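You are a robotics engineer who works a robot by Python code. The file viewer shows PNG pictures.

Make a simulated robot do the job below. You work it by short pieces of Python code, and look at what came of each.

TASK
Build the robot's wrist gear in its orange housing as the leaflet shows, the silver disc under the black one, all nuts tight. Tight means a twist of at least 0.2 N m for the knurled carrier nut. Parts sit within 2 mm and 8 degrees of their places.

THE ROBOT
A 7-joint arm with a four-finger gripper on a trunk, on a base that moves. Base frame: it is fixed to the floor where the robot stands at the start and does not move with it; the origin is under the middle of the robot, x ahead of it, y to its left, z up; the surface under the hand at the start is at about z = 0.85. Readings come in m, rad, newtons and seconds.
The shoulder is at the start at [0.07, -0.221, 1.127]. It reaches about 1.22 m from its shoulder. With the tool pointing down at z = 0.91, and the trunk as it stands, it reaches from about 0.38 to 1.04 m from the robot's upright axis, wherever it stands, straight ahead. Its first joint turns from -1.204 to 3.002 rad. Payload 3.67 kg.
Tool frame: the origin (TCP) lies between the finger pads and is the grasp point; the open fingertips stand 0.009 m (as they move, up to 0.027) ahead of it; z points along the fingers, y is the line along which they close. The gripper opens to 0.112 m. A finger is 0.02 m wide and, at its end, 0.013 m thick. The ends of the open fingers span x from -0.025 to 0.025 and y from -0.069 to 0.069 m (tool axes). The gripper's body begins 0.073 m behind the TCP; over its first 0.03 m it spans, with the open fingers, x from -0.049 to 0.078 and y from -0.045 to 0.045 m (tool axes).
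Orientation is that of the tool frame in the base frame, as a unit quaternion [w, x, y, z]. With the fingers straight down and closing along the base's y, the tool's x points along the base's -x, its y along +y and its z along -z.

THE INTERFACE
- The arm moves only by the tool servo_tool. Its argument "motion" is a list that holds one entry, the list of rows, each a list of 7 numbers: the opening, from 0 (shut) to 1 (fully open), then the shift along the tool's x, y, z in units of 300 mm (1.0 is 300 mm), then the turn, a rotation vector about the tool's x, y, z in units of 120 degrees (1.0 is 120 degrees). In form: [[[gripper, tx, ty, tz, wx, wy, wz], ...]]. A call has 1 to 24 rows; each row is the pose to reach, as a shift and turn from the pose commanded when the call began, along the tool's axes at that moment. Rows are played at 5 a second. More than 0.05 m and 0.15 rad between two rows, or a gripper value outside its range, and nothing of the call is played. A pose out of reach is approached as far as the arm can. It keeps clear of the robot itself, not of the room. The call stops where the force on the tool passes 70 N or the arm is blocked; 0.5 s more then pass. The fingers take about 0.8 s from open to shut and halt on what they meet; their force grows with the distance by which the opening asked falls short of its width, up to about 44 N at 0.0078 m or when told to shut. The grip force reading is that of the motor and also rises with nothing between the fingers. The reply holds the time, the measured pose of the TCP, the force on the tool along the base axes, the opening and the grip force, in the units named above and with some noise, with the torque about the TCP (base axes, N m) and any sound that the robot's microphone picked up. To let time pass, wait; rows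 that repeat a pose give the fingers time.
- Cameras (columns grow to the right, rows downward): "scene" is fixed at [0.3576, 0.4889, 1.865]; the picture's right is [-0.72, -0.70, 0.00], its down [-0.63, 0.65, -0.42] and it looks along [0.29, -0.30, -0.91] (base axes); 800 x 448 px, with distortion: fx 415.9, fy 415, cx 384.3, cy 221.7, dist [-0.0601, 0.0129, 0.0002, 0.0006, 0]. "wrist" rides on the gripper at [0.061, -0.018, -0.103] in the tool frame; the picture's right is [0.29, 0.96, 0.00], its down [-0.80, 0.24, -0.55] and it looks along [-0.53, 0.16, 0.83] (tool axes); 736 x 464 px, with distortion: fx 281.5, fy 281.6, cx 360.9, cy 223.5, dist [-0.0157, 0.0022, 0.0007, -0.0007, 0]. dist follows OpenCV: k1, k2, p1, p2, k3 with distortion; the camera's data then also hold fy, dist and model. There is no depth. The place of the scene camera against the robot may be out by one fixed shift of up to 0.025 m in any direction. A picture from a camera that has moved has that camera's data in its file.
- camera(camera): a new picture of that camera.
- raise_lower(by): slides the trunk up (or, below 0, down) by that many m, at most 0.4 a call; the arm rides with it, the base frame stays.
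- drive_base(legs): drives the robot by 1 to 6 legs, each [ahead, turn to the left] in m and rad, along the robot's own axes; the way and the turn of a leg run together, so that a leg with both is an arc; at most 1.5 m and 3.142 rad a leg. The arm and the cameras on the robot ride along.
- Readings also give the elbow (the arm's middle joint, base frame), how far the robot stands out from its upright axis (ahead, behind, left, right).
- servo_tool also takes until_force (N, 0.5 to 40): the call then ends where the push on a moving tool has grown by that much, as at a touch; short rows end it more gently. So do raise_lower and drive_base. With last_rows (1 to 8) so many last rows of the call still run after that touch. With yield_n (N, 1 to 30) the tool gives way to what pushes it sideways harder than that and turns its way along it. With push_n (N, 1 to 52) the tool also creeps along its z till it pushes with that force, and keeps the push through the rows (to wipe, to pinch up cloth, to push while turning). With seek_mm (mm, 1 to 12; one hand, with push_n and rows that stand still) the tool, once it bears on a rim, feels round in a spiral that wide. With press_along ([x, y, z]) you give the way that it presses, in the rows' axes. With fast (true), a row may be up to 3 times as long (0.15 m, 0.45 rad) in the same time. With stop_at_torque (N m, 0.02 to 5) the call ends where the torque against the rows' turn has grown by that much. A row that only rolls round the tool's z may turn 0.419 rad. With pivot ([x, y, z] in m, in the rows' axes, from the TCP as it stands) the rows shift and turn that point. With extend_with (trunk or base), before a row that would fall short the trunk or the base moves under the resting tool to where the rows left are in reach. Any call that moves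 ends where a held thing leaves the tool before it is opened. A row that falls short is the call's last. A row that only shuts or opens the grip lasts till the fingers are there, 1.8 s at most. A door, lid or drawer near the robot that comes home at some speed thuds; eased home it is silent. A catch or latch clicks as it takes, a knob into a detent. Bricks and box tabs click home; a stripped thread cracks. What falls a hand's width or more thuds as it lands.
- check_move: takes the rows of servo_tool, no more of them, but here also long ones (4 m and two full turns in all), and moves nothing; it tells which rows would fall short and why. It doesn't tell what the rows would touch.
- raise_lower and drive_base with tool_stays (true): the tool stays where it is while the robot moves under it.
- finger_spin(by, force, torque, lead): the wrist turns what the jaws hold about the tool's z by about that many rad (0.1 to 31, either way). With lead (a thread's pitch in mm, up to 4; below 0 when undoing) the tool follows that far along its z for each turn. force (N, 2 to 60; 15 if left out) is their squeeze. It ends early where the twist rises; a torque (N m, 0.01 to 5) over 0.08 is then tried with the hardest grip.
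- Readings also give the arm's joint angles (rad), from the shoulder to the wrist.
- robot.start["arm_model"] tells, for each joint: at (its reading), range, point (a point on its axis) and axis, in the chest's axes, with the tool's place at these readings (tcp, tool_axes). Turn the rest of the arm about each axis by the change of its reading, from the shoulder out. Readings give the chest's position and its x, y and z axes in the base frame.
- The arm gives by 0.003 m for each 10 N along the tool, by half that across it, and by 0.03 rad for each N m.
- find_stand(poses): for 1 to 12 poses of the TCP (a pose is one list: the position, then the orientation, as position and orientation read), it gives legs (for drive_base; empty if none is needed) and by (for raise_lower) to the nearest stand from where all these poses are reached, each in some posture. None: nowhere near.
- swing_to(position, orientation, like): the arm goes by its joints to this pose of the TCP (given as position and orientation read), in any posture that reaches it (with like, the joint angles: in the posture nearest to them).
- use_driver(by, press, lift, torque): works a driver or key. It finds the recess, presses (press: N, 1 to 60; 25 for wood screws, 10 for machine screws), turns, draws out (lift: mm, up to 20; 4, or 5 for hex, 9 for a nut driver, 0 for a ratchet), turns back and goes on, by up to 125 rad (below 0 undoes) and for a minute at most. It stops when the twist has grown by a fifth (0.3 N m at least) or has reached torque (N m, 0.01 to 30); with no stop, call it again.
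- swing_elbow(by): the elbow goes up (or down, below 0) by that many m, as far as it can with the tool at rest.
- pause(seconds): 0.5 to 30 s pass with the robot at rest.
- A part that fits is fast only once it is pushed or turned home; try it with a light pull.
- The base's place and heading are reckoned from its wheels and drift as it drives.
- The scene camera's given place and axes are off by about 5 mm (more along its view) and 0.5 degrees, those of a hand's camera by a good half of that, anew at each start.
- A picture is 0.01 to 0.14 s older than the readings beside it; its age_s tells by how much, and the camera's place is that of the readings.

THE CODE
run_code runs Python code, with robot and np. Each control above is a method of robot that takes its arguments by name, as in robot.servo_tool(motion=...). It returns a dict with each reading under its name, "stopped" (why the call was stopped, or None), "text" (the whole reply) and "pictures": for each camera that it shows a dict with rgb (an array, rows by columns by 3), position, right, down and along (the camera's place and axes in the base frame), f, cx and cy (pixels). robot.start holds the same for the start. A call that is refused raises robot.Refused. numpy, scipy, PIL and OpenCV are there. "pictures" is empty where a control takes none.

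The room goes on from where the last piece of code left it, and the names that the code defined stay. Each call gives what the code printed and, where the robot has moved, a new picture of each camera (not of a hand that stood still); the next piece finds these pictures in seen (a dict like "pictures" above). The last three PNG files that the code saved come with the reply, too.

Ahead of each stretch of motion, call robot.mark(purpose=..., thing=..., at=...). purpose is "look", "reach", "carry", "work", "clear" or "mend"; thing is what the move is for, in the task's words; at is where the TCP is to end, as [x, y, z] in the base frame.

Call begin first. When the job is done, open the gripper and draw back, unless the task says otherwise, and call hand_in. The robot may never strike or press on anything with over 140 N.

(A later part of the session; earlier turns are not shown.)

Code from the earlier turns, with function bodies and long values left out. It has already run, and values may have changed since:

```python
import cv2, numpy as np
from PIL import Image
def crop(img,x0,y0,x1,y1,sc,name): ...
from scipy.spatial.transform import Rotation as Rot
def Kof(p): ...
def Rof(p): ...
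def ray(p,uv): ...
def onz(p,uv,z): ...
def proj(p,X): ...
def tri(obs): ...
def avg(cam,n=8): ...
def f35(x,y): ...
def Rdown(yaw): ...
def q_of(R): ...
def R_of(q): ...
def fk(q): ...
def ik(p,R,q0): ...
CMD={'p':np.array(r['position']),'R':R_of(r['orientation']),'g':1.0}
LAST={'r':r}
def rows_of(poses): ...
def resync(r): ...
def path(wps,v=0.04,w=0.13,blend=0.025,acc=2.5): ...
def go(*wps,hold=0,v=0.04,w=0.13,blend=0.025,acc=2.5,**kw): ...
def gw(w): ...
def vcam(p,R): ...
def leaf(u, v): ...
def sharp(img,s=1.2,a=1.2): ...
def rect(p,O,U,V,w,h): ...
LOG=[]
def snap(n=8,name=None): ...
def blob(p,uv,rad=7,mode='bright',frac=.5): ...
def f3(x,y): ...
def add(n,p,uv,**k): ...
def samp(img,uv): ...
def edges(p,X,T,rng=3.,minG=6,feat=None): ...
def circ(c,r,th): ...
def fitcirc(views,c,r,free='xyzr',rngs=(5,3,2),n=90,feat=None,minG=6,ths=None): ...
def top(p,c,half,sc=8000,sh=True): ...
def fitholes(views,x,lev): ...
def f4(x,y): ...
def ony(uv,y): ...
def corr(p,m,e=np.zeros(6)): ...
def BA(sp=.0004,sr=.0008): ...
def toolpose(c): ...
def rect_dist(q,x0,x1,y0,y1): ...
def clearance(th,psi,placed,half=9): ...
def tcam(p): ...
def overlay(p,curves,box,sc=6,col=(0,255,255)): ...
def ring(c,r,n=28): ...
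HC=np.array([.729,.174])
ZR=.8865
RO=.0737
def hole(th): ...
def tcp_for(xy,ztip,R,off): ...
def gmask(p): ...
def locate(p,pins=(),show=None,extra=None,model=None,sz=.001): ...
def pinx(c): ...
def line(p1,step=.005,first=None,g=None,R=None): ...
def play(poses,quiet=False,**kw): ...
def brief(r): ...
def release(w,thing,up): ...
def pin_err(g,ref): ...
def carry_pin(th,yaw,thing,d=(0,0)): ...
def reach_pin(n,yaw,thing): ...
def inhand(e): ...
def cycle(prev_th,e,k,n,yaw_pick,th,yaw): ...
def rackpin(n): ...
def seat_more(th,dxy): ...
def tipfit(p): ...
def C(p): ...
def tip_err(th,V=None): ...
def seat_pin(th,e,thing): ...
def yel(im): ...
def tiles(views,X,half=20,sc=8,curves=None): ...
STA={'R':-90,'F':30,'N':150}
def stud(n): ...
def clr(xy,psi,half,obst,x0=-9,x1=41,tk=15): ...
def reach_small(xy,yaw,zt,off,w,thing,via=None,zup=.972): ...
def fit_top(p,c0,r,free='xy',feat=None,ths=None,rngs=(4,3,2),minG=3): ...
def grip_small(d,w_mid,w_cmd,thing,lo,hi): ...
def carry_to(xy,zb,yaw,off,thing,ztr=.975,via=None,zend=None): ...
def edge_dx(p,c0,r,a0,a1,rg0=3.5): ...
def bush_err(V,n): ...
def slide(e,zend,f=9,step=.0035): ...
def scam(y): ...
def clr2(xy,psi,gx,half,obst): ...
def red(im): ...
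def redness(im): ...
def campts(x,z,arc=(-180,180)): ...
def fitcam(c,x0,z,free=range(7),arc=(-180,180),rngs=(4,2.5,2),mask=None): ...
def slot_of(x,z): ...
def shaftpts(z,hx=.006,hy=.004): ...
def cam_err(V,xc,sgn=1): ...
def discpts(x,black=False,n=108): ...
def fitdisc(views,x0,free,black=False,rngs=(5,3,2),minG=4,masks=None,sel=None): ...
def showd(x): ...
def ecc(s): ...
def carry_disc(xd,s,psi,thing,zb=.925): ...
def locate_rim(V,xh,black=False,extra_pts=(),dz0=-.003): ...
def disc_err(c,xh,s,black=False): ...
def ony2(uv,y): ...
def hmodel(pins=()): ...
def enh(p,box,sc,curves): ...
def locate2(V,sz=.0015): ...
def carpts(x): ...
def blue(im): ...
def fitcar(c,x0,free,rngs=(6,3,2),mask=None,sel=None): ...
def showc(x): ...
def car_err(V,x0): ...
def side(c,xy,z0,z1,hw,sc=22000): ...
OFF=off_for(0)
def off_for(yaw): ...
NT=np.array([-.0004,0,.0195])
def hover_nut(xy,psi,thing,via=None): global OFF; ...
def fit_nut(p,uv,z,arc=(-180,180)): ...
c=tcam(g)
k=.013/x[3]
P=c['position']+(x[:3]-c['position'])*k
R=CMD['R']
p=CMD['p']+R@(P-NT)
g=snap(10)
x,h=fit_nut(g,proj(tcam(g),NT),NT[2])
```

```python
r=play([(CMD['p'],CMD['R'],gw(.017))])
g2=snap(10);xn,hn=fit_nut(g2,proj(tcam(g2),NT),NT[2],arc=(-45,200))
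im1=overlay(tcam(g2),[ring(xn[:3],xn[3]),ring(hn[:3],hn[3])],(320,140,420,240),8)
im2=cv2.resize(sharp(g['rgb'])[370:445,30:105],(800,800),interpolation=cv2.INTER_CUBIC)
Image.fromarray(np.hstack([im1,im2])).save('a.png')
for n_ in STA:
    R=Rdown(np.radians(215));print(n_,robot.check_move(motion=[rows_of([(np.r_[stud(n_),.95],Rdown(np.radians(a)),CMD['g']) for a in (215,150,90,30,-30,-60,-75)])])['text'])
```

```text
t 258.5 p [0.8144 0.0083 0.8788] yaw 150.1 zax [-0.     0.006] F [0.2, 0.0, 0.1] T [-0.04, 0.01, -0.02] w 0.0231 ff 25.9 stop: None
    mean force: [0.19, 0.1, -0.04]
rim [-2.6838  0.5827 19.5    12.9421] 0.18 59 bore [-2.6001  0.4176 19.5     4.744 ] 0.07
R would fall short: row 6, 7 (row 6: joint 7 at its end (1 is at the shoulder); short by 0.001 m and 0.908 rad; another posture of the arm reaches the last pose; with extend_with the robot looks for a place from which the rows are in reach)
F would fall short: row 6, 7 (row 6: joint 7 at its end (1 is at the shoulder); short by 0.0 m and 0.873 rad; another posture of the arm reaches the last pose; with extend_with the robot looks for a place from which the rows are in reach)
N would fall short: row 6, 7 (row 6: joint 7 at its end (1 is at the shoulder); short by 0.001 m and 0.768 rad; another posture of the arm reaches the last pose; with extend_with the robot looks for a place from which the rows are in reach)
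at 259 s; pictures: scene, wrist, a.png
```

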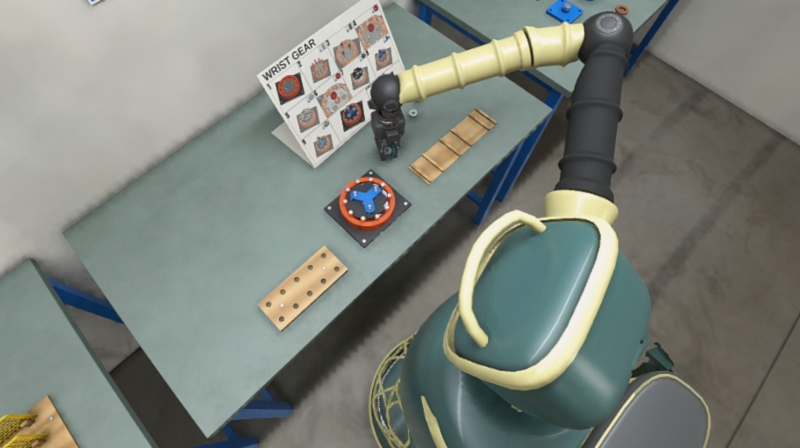

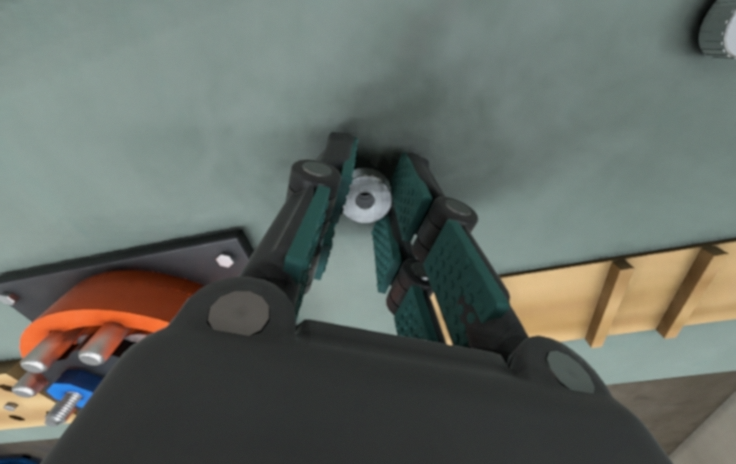

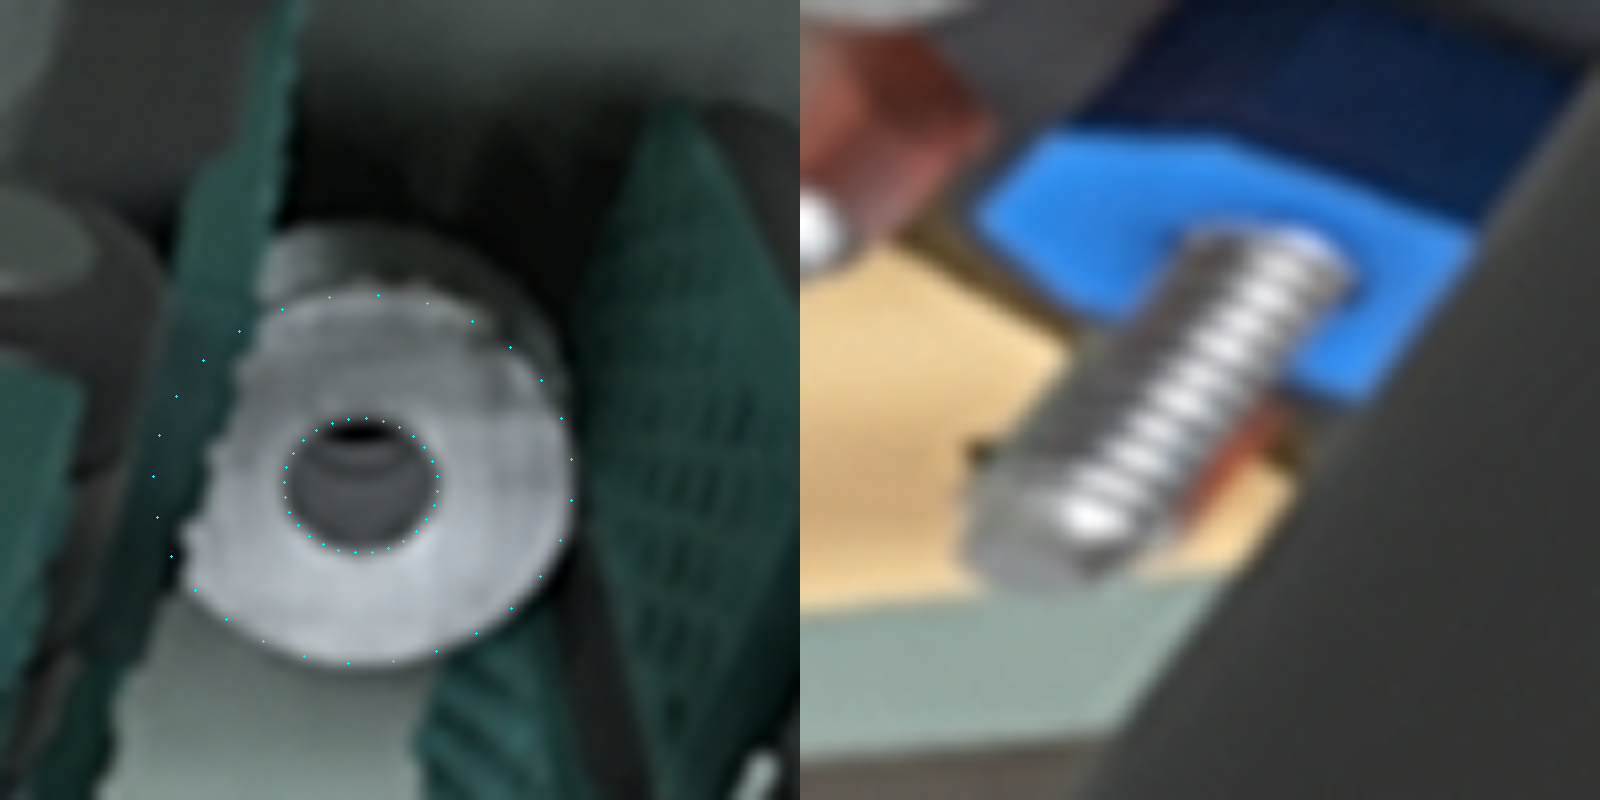

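```python
ge=[p for p in LOG if abs(p['w']-.023)<.0002 and p['cp'][2]>.89][0];print(ge['w'])
def gain(p,box,sc):
    x0,y0,x1,y1=box;f=p['rgb'][y0:y1,x0:x1].astype(np.float32);f=f+1.2*(f-cv2.GaussianBlur(f,(0,0),1.2))
    f=(np.clip(f/255,0,1)**.6*255).astype(np.uint8);return cv2.resize(f,None,fx=sc,fy=sc,interpolation=cv2.INTER_CUBIC)
g2=snap(24);box=(300,120,440,300);ims=[]
for p in (ge,g2):
    im=gain(p,box,6)
    for X in [(sx,sy*.0116,.025) for sx in(.0242,.0054,-.0054,-.0242) for sy in(1,-1)]:
        u=(proj(tcam(p),X)-box[:2]+.5)*6;cv2.circle(im,(int(u[0]),int(u[1])),3,(255,0,0),-1)
    ims.append(im)
Image.fromarray(np.hstack(ims)).save('a.png')
```

```text
0.023
at 259 s; pictures: a.png
```

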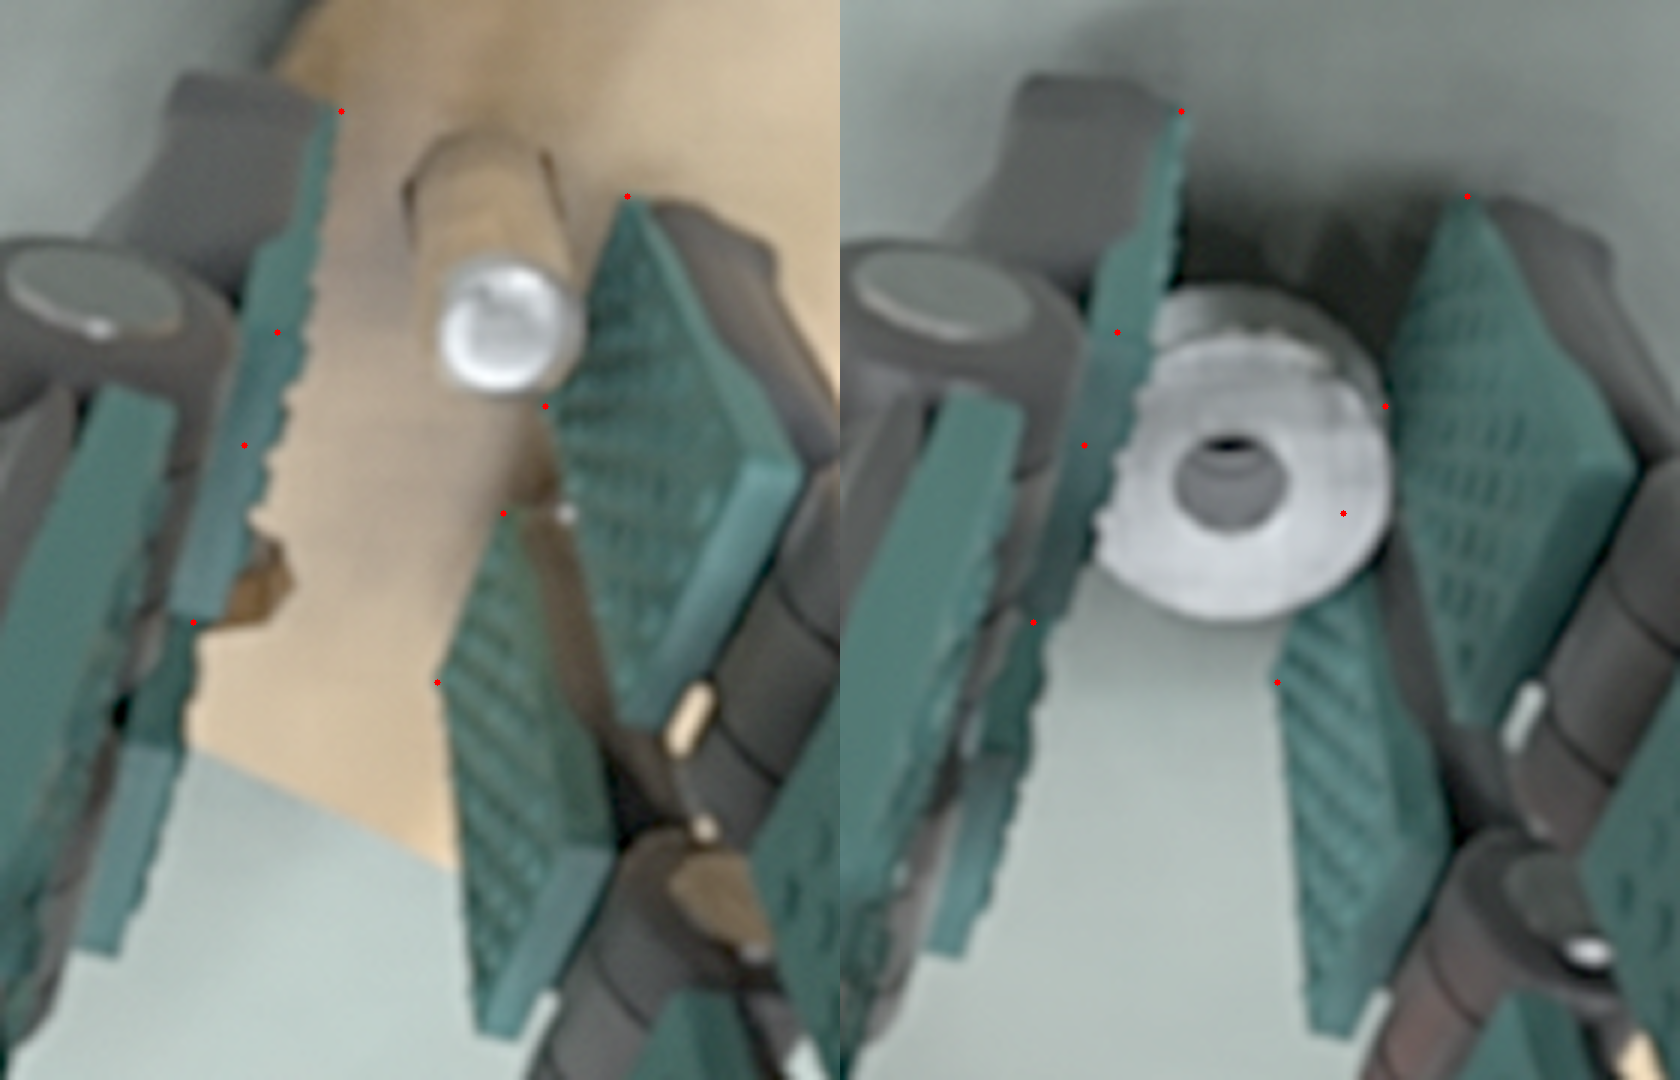

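```python
def nut_in_hand(p):
    c=tcam(p);h,res,n=fitcirc([c],np.array([-.0024,.0004,.0195]),.0047,free='xyr',rngs=(4,2.5,2),feat=lambda im:im[...,2],minG=4,n=30)
    return h
h=nut_in_hand(g2);c=tcam(g2);k=(.0172+.1024)/(.0195+.1024);NTOP=c['position']+(h[:3]-c['position'])*k;print(NTOP)
NB=NTOP+[0,0,.012]
OFF=off_for(215)
V=carry_to(stud('R'),.9245,215,NB,'knurled nut 1',ztr=.972,zend=.946)
def nut_err(V,n):
    h=nut_in_hand(V);ct=tcam(V);top_=ct['position']+(h[:3]-ct['position'])*k
    c=locate2(V);tp,tR=toolpose(c);e=tp+tR@(top_+[0,0,.012])-np.r_[stud(n),.919]
    print('in hand',top_*1000,c['fit'],'e',e*1000,'tool',tp)
    Image.fromarray(overlay(c,[tp+ring(top_,.0046)@tR.T,ring(np.r_[HC,ZR],RO,120)]+[ring(np.r_[stud(m),.919],.0032,12) for m in STA],(230,60,520,300),4.5)).save('a.png')
    return e
e=nut_err(V,'R');print(LAST['r']['text'])
```

```text
[-0.0014  0.      0.0172]
t 262.0 p [0.7264 0.1418 0.954 ] yaw -144.8 zax [0.002 0.007] F [0.1, 0.3, 0.3] T [-0.01, -0.03, 0.01] w 0.0231 ff 25.5 stop: None
in hand [-1.2768  0.3006 17.2004] (array([ 0.4853,  0.3416, -0.3624]), 93, 0.08) e [0.7962 0.3914 5.1296] tool [0.7304 0.143  0.9533]
time_s: 262.0
position: [0.7264, 0.1418, 0.954]
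orientation: [-0.003, 0.953, 0.302, 0.002]
wrist_force: [0.1, 0.3, 0.3]
wrist_torque: [-0.01, -0.03, 0.01]
gripper_width: 0.0231
finger_force: 25.5
joint angles: [2.136, 0.96, 1.038, 2.325, -1.375, -1.316, -2.496]
elbow: [0.548, -0.2926, 1.2878]
joints allow a turn about the tool's z of: [6.283, -0.524]
trunk travel left (down, up): [-0.577, 0.263]
robot x, y, heading: [0.1916, 0.3345, 0.003]
stands out: [0.595, 0.28, 0.3, 0.719]
chest position: [0.1932, 0.3354, 1.1282]
chest axes: [[1.0, 0.0048, -0.0001], [-0.0048, 1.0, 0.0005], [0.0001, -0.0005, 1.0]]
at 262 s; pictures: scene, wrist, a.png
```

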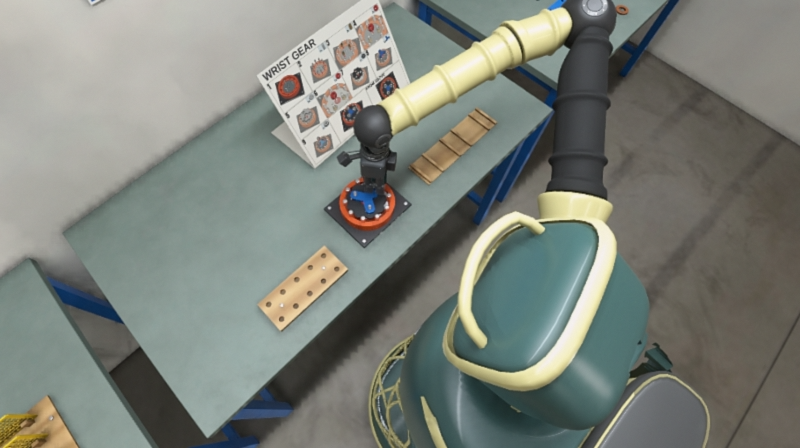

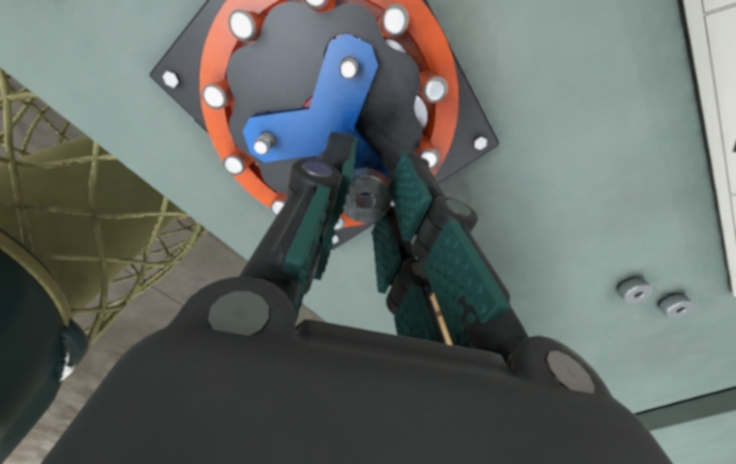

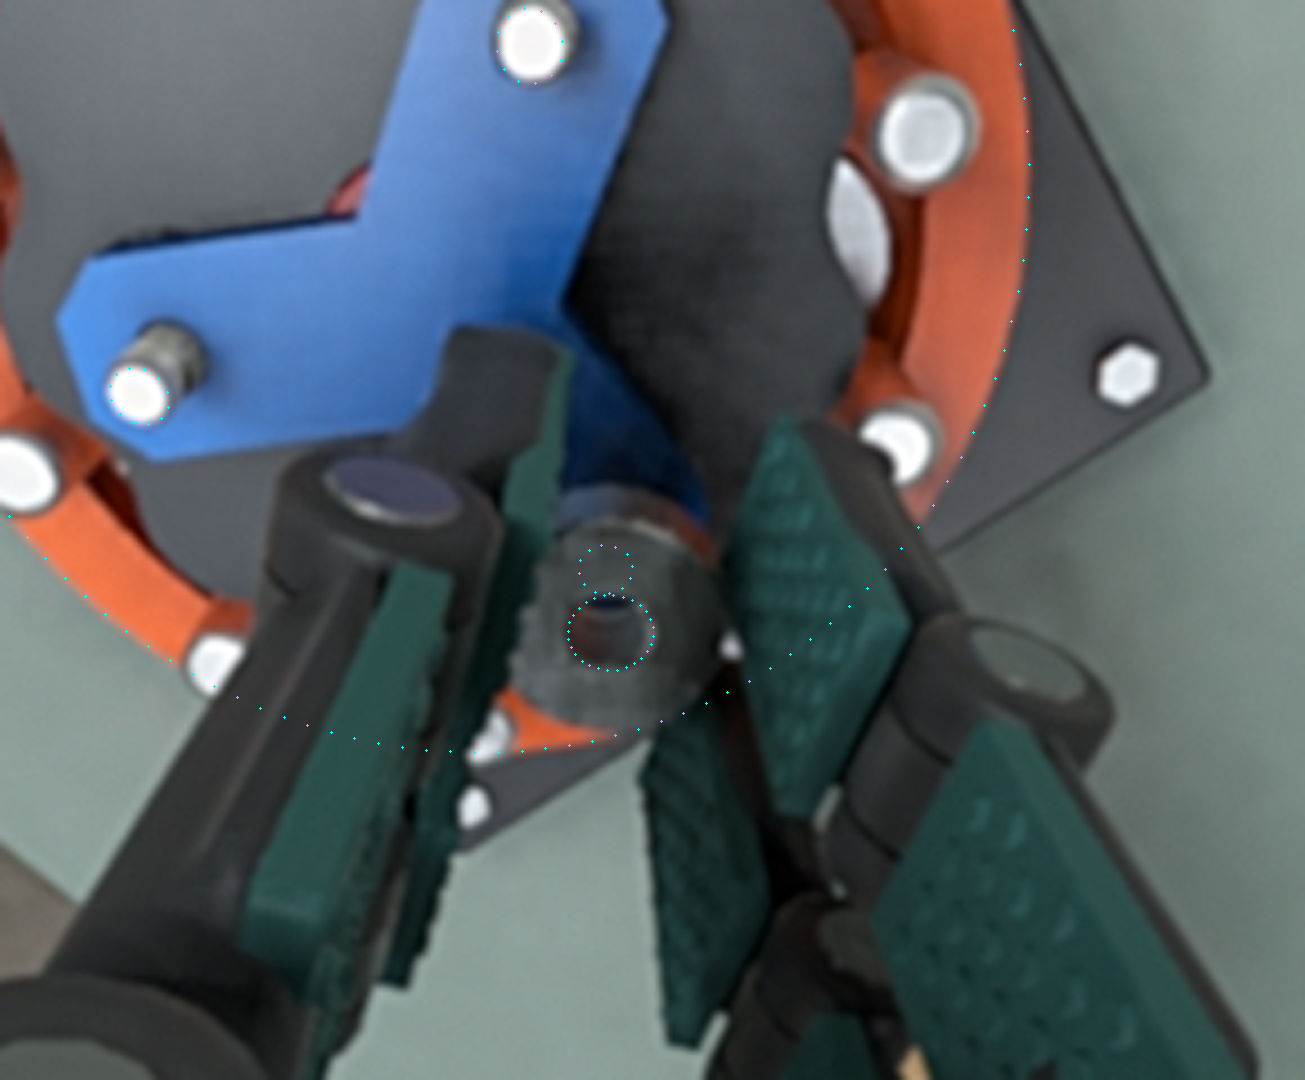

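```python
import inspect
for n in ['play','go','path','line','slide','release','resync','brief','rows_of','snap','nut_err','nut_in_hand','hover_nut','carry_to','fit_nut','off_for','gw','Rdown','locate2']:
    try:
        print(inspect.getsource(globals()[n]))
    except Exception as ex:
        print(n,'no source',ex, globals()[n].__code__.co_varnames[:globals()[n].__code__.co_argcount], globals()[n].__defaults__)
print(CMD,OFF,e,k,NTOP,NB,NT)
print(LAST['r']['text'])
V=snap(3)
from PIL import Image
print(type(V), V.keys() if isinstance(V,dict) else None)
Image.fromarray(np.clip(V['rgb'],0,255).astype(np.uint8)).resize((1472,928),Image.LANCZOS).save('a.png')
```

```text
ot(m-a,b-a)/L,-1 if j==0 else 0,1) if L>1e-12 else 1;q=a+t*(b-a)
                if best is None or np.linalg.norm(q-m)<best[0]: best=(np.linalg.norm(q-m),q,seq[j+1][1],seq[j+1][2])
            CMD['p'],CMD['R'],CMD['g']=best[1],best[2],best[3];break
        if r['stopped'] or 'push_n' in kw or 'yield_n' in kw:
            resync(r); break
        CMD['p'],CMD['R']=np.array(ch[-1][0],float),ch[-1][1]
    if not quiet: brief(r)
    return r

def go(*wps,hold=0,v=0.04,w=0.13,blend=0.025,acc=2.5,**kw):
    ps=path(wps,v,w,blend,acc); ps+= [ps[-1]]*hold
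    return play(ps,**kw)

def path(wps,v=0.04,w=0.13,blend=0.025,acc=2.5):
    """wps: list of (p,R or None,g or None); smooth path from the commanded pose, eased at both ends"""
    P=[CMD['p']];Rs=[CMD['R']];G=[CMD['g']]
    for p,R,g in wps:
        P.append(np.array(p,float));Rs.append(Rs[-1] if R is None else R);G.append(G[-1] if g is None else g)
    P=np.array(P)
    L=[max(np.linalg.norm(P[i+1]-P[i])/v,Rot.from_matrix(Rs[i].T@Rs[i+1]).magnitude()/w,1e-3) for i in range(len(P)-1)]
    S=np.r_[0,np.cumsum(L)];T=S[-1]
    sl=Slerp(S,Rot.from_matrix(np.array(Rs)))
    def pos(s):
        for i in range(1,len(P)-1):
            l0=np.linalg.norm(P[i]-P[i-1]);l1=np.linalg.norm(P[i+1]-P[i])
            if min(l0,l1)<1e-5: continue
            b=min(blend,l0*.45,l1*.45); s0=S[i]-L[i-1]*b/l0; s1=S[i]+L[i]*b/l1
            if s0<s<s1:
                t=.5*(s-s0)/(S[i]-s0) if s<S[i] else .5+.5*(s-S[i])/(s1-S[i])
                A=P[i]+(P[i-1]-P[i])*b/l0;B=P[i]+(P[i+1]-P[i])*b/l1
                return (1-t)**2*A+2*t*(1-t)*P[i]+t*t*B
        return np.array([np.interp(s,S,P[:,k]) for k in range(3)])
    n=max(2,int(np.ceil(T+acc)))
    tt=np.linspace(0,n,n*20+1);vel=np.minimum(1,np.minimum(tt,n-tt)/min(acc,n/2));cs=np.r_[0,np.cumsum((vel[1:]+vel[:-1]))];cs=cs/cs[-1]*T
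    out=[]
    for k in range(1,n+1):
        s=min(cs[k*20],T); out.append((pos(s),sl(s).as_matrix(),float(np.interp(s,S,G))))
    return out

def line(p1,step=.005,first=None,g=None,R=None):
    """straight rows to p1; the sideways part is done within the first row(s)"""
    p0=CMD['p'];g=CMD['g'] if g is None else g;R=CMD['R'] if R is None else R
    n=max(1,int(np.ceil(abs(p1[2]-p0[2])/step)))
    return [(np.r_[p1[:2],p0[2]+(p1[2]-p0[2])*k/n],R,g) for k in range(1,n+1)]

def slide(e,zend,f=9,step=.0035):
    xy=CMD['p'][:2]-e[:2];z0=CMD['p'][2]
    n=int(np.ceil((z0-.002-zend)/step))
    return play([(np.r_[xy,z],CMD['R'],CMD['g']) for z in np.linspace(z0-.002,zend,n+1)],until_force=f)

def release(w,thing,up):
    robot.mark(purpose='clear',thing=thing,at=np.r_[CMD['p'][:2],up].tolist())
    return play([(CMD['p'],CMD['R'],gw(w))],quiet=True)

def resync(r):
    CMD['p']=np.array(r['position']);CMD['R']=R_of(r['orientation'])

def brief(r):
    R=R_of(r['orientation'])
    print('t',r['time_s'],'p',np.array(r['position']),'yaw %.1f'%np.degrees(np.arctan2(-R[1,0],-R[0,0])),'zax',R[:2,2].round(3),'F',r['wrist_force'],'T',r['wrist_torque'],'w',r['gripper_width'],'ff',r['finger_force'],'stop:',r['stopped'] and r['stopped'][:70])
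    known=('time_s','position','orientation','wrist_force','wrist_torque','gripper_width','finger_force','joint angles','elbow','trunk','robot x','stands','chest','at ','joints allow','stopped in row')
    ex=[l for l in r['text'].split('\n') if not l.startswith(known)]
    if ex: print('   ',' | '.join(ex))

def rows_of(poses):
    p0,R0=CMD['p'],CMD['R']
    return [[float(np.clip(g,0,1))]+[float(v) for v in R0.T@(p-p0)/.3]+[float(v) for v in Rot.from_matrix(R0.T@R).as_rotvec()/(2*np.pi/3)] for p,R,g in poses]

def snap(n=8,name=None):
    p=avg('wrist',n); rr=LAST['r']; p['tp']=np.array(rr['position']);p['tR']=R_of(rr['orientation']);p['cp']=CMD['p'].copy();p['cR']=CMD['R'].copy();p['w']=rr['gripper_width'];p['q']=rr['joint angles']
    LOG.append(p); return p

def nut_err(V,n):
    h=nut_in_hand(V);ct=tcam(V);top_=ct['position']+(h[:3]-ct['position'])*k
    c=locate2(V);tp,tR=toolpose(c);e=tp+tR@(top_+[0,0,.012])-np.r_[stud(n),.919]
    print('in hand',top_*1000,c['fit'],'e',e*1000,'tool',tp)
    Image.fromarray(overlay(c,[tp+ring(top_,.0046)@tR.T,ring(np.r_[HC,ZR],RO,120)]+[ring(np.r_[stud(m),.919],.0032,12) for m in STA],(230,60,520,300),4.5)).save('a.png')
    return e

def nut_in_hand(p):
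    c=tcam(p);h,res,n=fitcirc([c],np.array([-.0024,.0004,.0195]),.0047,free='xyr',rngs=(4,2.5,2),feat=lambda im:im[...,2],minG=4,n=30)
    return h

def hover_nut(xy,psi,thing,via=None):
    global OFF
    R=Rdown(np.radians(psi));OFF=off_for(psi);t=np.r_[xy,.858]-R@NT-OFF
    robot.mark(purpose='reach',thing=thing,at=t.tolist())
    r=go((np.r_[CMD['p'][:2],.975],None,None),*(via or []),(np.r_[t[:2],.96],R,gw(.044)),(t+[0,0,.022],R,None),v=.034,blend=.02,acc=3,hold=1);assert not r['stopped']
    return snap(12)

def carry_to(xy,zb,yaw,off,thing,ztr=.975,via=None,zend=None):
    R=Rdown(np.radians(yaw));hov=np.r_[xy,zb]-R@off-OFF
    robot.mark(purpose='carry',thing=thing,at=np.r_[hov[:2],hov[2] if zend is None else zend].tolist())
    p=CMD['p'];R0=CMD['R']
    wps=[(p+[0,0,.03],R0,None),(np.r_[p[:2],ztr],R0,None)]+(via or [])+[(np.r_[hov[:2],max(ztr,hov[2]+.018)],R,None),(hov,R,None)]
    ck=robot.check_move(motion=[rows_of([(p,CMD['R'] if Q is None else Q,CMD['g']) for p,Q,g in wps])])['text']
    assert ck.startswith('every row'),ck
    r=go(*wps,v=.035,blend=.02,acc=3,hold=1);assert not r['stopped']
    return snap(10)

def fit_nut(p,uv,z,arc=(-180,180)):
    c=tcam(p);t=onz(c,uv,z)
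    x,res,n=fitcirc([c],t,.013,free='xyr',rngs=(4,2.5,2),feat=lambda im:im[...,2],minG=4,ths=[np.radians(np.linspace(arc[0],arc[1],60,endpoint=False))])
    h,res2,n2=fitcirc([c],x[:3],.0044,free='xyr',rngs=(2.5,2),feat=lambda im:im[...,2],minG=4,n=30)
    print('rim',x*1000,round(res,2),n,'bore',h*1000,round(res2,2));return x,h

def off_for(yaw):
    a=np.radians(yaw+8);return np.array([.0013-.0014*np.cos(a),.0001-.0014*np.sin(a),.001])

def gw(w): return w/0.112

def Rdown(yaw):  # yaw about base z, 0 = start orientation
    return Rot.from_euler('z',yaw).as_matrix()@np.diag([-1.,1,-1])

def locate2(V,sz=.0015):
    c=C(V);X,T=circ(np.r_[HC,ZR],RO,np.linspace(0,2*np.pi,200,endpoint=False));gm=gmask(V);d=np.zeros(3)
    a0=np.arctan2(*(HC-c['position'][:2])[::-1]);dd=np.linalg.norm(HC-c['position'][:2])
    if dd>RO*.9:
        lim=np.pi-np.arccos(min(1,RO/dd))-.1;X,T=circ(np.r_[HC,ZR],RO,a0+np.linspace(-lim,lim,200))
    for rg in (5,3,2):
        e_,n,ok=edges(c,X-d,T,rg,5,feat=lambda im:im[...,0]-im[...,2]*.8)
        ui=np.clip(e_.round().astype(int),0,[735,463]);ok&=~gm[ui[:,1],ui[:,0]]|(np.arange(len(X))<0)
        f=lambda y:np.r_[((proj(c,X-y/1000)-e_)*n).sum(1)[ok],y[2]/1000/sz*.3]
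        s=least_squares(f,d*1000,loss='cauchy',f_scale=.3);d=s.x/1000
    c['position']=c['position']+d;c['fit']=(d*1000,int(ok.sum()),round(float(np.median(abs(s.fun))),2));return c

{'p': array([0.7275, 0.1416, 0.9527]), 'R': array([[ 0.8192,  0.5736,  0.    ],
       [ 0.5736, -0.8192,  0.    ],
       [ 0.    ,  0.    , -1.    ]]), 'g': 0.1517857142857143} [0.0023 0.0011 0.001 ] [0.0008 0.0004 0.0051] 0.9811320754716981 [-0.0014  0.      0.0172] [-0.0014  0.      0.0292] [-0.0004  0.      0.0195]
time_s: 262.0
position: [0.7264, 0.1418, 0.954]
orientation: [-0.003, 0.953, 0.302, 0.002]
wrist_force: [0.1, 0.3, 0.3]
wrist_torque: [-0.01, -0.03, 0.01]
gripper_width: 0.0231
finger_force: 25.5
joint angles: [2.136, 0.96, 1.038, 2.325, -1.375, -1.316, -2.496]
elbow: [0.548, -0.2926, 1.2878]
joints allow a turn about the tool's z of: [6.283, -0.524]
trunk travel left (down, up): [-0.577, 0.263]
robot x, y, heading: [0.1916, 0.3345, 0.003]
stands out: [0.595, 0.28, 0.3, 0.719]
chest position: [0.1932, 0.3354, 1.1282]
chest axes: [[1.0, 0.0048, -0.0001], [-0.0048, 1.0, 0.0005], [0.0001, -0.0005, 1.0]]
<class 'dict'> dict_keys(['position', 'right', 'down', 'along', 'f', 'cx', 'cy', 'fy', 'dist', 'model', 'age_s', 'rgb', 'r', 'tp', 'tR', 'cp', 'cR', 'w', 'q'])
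at 262 s; pictures: a.png
```

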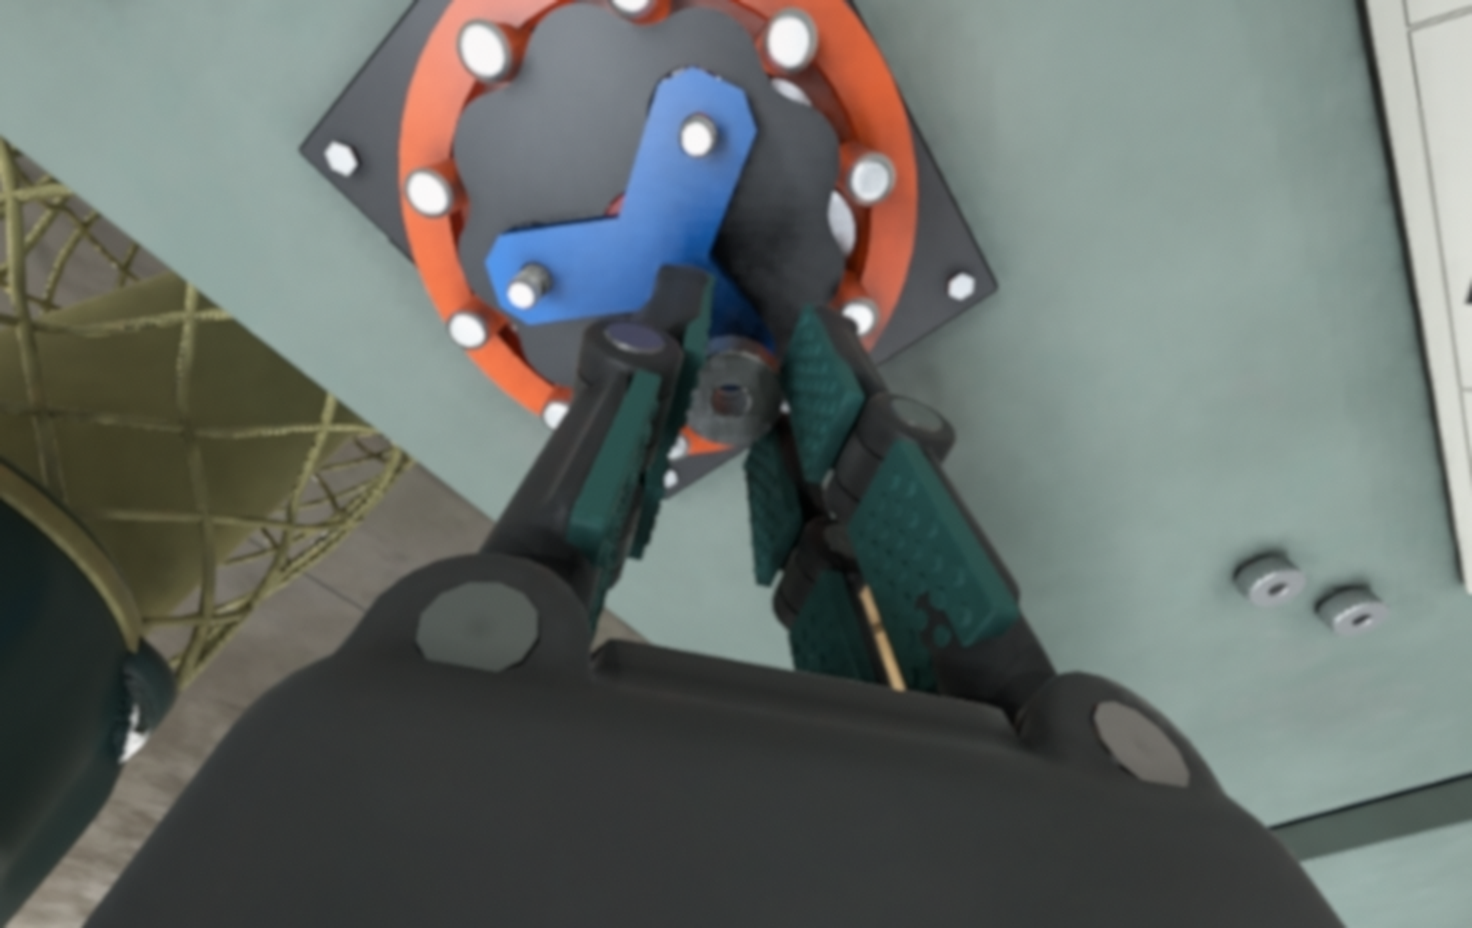

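```python
r=slide(e,.9435,f=4,step=.002)
print(CMD['p'])
V=snap(8);e2=nut_err(V,'R')
```

```text
t 263.4 p [0.727  0.142  0.9451] yaw -144.8 zax [0.002 0.007] F [1.0, 1.3, -0.4] T [0.02, -0.01, -0.04] w 0.0231 ff 25.7 stop: None
[0.7268 0.1412 0.9435]
in hand [-1.3811 -0.3865 17.2004] (array([ 1.0032,  0.6834, -0.2484]), 92, 0.09) e [ 0.0365  0.8516 -3.954 ] tool [0.7301 0.1429 0.9443]
at 263 s; pictures: scene, wrist, a.png
```

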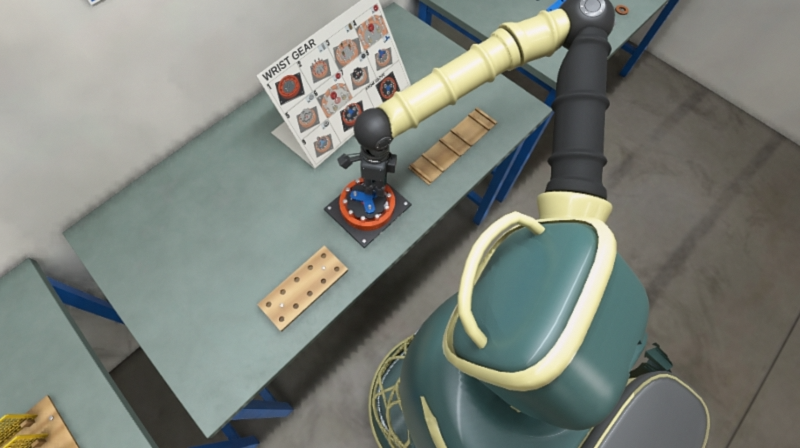

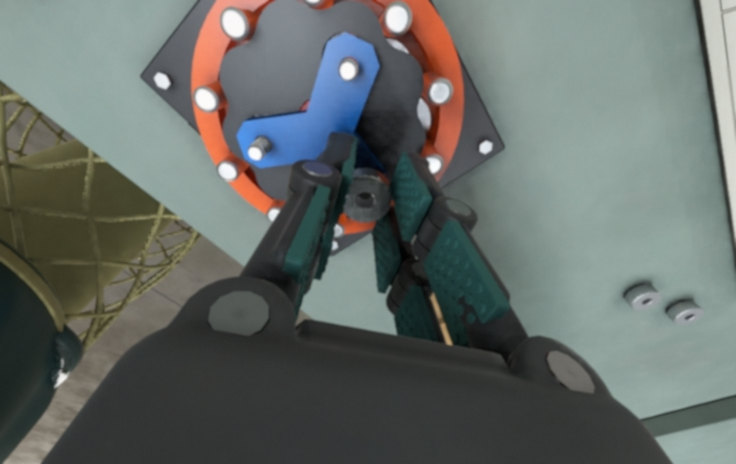

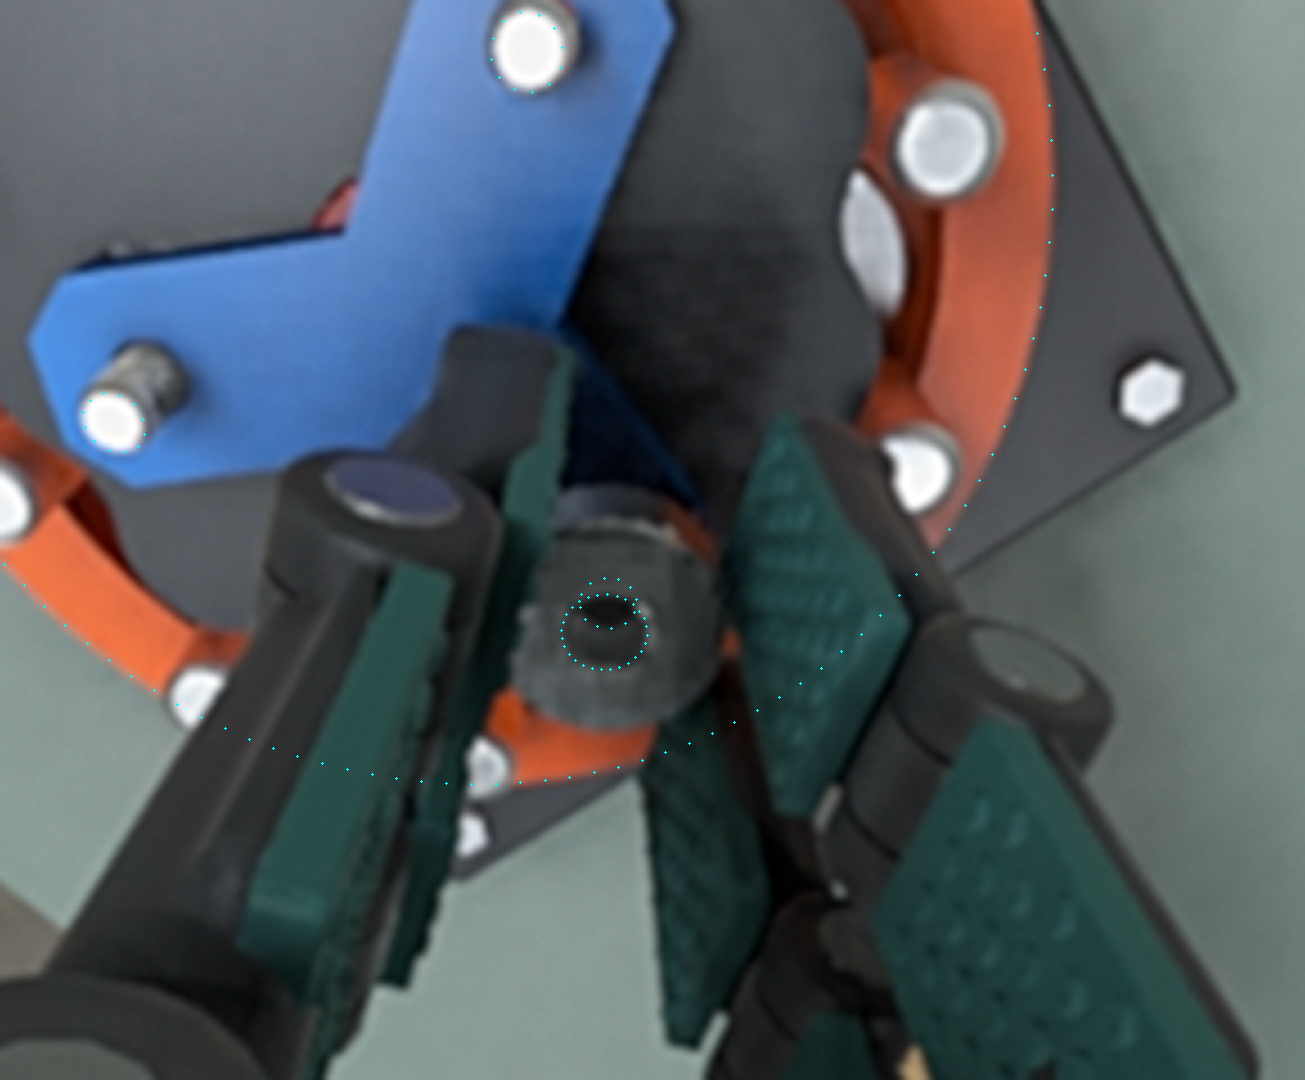

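```python
xy=CMD['p'][:2]+[.00015,.0002]
r=play([(np.r_[xy,z],CMD['R'],CMD['g']) for z in np.arange(.9425,.9359,-.001)],until_force=3)
print(CMD['p']);print(r['text'])
V=snap(8);e2=nut_err(V,'R')
```

```text
t 264.4 p [0.7266 0.1417 0.943 ] yaw -144.8 zax [0.003 0.005] F [2.4, -0.1, -1.5] T [0.0, -0.05, 0.05] w 0.0231 ff 25.1 stop: stopped in row 3: the force on the tool changed by as much as was aske
[0.7269 0.1414 0.9423]
time_s: 264.4
position: [0.7266, 0.1417, 0.943]
orientation: [-0.002, 0.953, 0.302, 0.002]
wrist_force: [2.4, -0.1, -1.5]
wrist_torque: [0.0, -0.05, 0.05]
gripper_width: 0.0231
finger_force: 25.1
joint angles: [2.128, 0.956, 1.026, 2.327, -1.393, -1.302, -2.489]
elbow: [0.5497, -0.294, 1.2841]
joints allow a turn about the tool's z of: [6.283, -0.524]
trunk travel left (down, up): [-0.577, 0.263]
robot x, y, heading: [0.1916, 0.3345, 0.003]
stands out: [0.595, 0.28, 0.3, 0.719]
chest position: [0.1934, 0.3353, 1.1281]
chest axes: [[1.0, 0.0047, -0.0004], [-0.0047, 1.0, 0.0006], [0.0004, -0.0006, 1.0]]
stopped in row 3: the force on the tool changed by as much as was asked; the commanded pose now lies on the row's line, as far along as the tool got
in hand [-1.1268 -0.4181 17.2004] (array([0.8697, 0.77  , 0.1727]), 93, 0.1) e [ 0.3191  1.2886 -4.7339] tool [0.7301 0.1432 0.9435]
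at 264 s; pictures: scene, wrist, a.png
```

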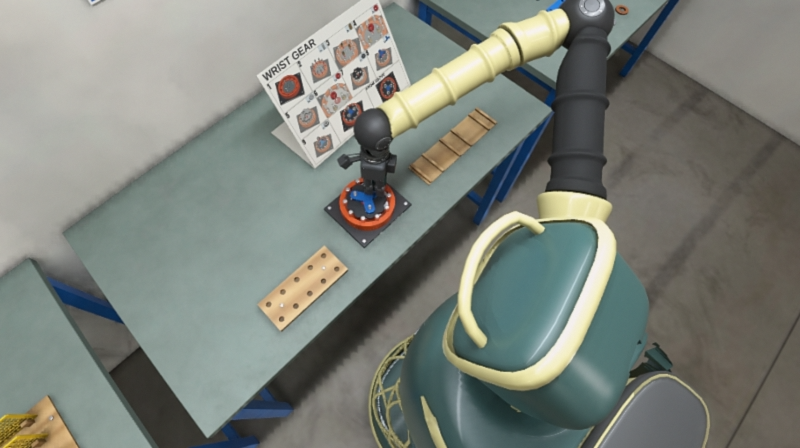

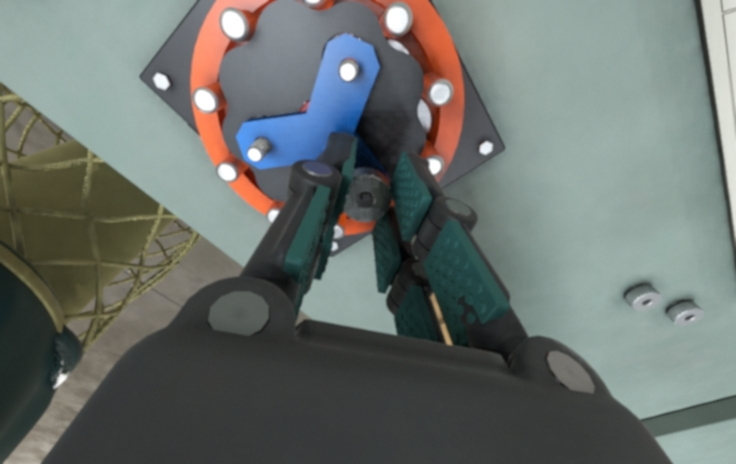

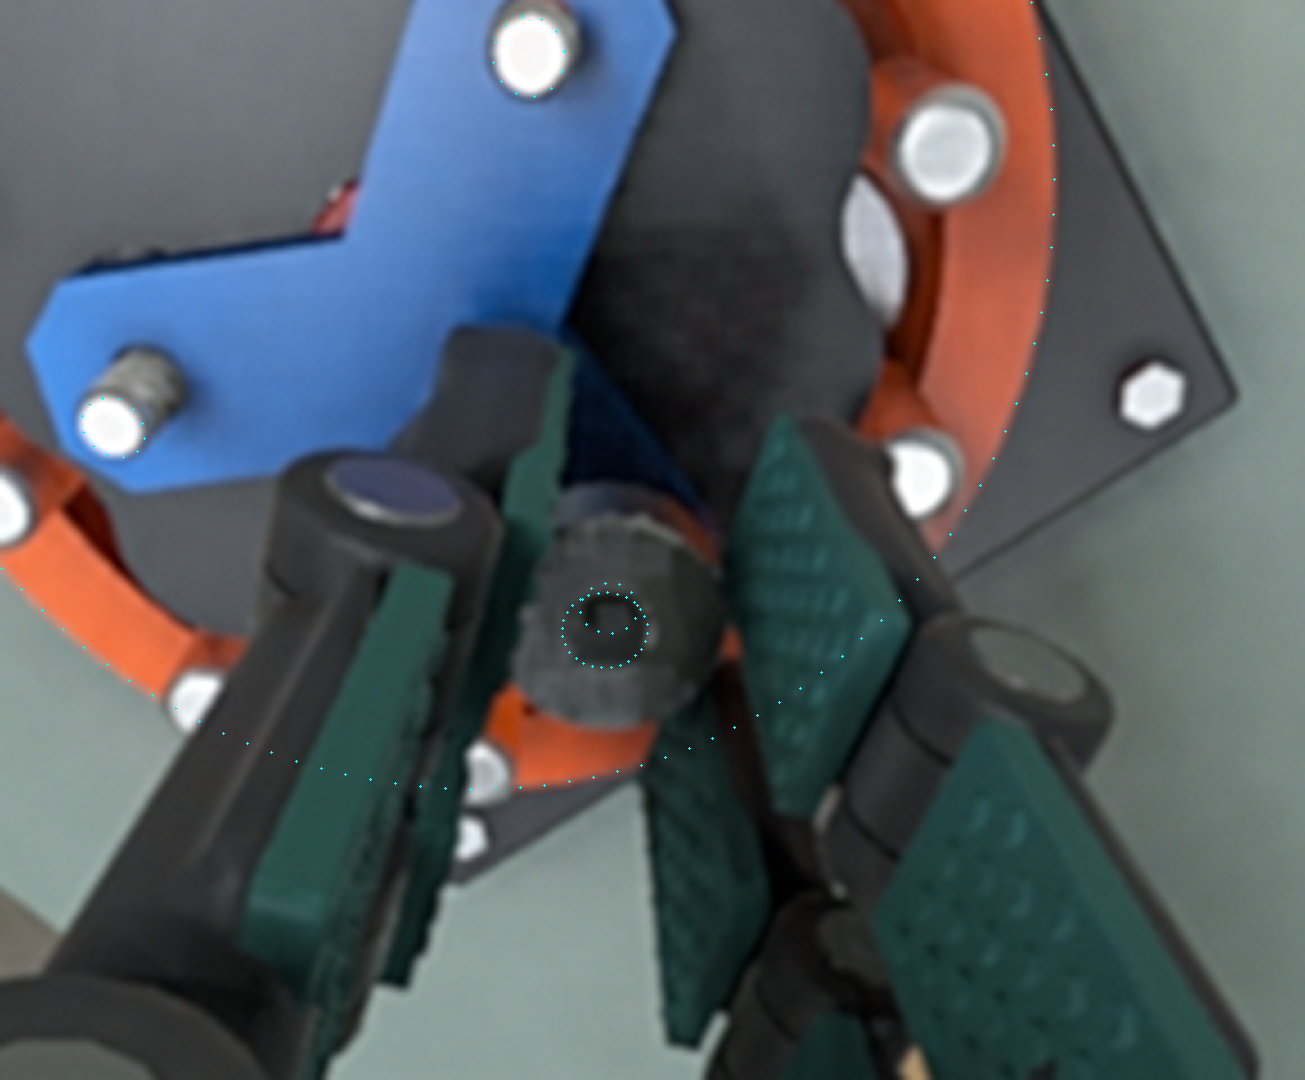

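```python
def yaw_of(R): return np.arctan2(-R[1,0],-R[0,0])
def roll(a,d=(0,0,0),g=None,pre=[],post=[],step=.41,**kw):
    """turn by a about the tool's z (unwrapped), shift d (base axes) on the way; pre/post: openings for still rows"""
    g=CMD['g'] if g is None else g;R0=CMD['R'];dt=R0.T@np.array(d,float)
    n=int(np.ceil(abs(a)/step))+1
    w=np.r_[.5,np.ones(n-2),.5];s=np.cumsum(w)/w.sum()
    U=2*np.pi/3
    rows=[[float(x),0,0,0,0,0,0] for x in pre]+[[float(g)]+(dt*t/.3).tolist()+[0,0,float(a*t/U)] for t in s]
    rows+=[[float(x)]+rows[-1][1:] for x in post]
    r=robot.servo_tool(motion=[rows],**kw);LAST['r']=r;CMD['g']=rows[-1][0]
    if r['stopped']: resync(r)
    else: CMD['p']=CMD['p']+d;CMD['R']=R0@Rot.from_euler('z',a).as_matrix()
    brief(r);return r
robot.mark(purpose='work',thing='knurled carrier nut 1',at=(CMD['p']+[0,0,-.001]).tolist())
r=roll(4.7,(.0003,0,-.00125*4.7/6.283),stop_at_torque=.18)
print(r['text'])
V=snap(8);e2=nut_err(V,'R')
```

```text
t 267.4 p [0.7281 0.142  0.9434] yaw -54.2 zax [0.003 0.005] F [-0.3, 3.1, -2.8] T [0.06, 0.04, 0.04] w 0.0231 ff 26.2 stop: None
time_s: 267.4
position: [0.7281, 0.142, 0.9434]
orientation: [0.0, 0.455, 0.89, 0.003]
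wrist_force: [-0.3, 3.1, -2.8]
wrist_torque: [0.06, 0.04, 0.04]
gripper_width: 0.0231
finger_force: 26.2
joint angles: [2.389, 0.813, 0.702, 2.327, -1.293, -1.07, 2.154]
elbow: [0.5428, -0.2454, 1.3829]
joints allow a turn about the tool's z of: [2.443, -5.236]
trunk travel left (down, up): [-0.577, 0.263]
robot x, y, heading: [0.1916, 0.3345, 0.003]
stands out: [0.592, 0.28, 0.3, 0.677]
chest position: [0.1923, 0.3354, 1.1295]
chest axes: [[1.0, 0.0047, -0.0001], [-0.0047, 1.0, 0.0002], [0.0001, -0.0002, 1.0]]
in hand [-0.8172  0.0299 17.2004] (array([-2.3935,  0.7427,  0.2667]), 56, 0.1) e [-1.0998  0.8767 -5.5717] tool [0.7271 0.1432 0.9426]
at 267 s; pictures: scene, wrist, a.png
```

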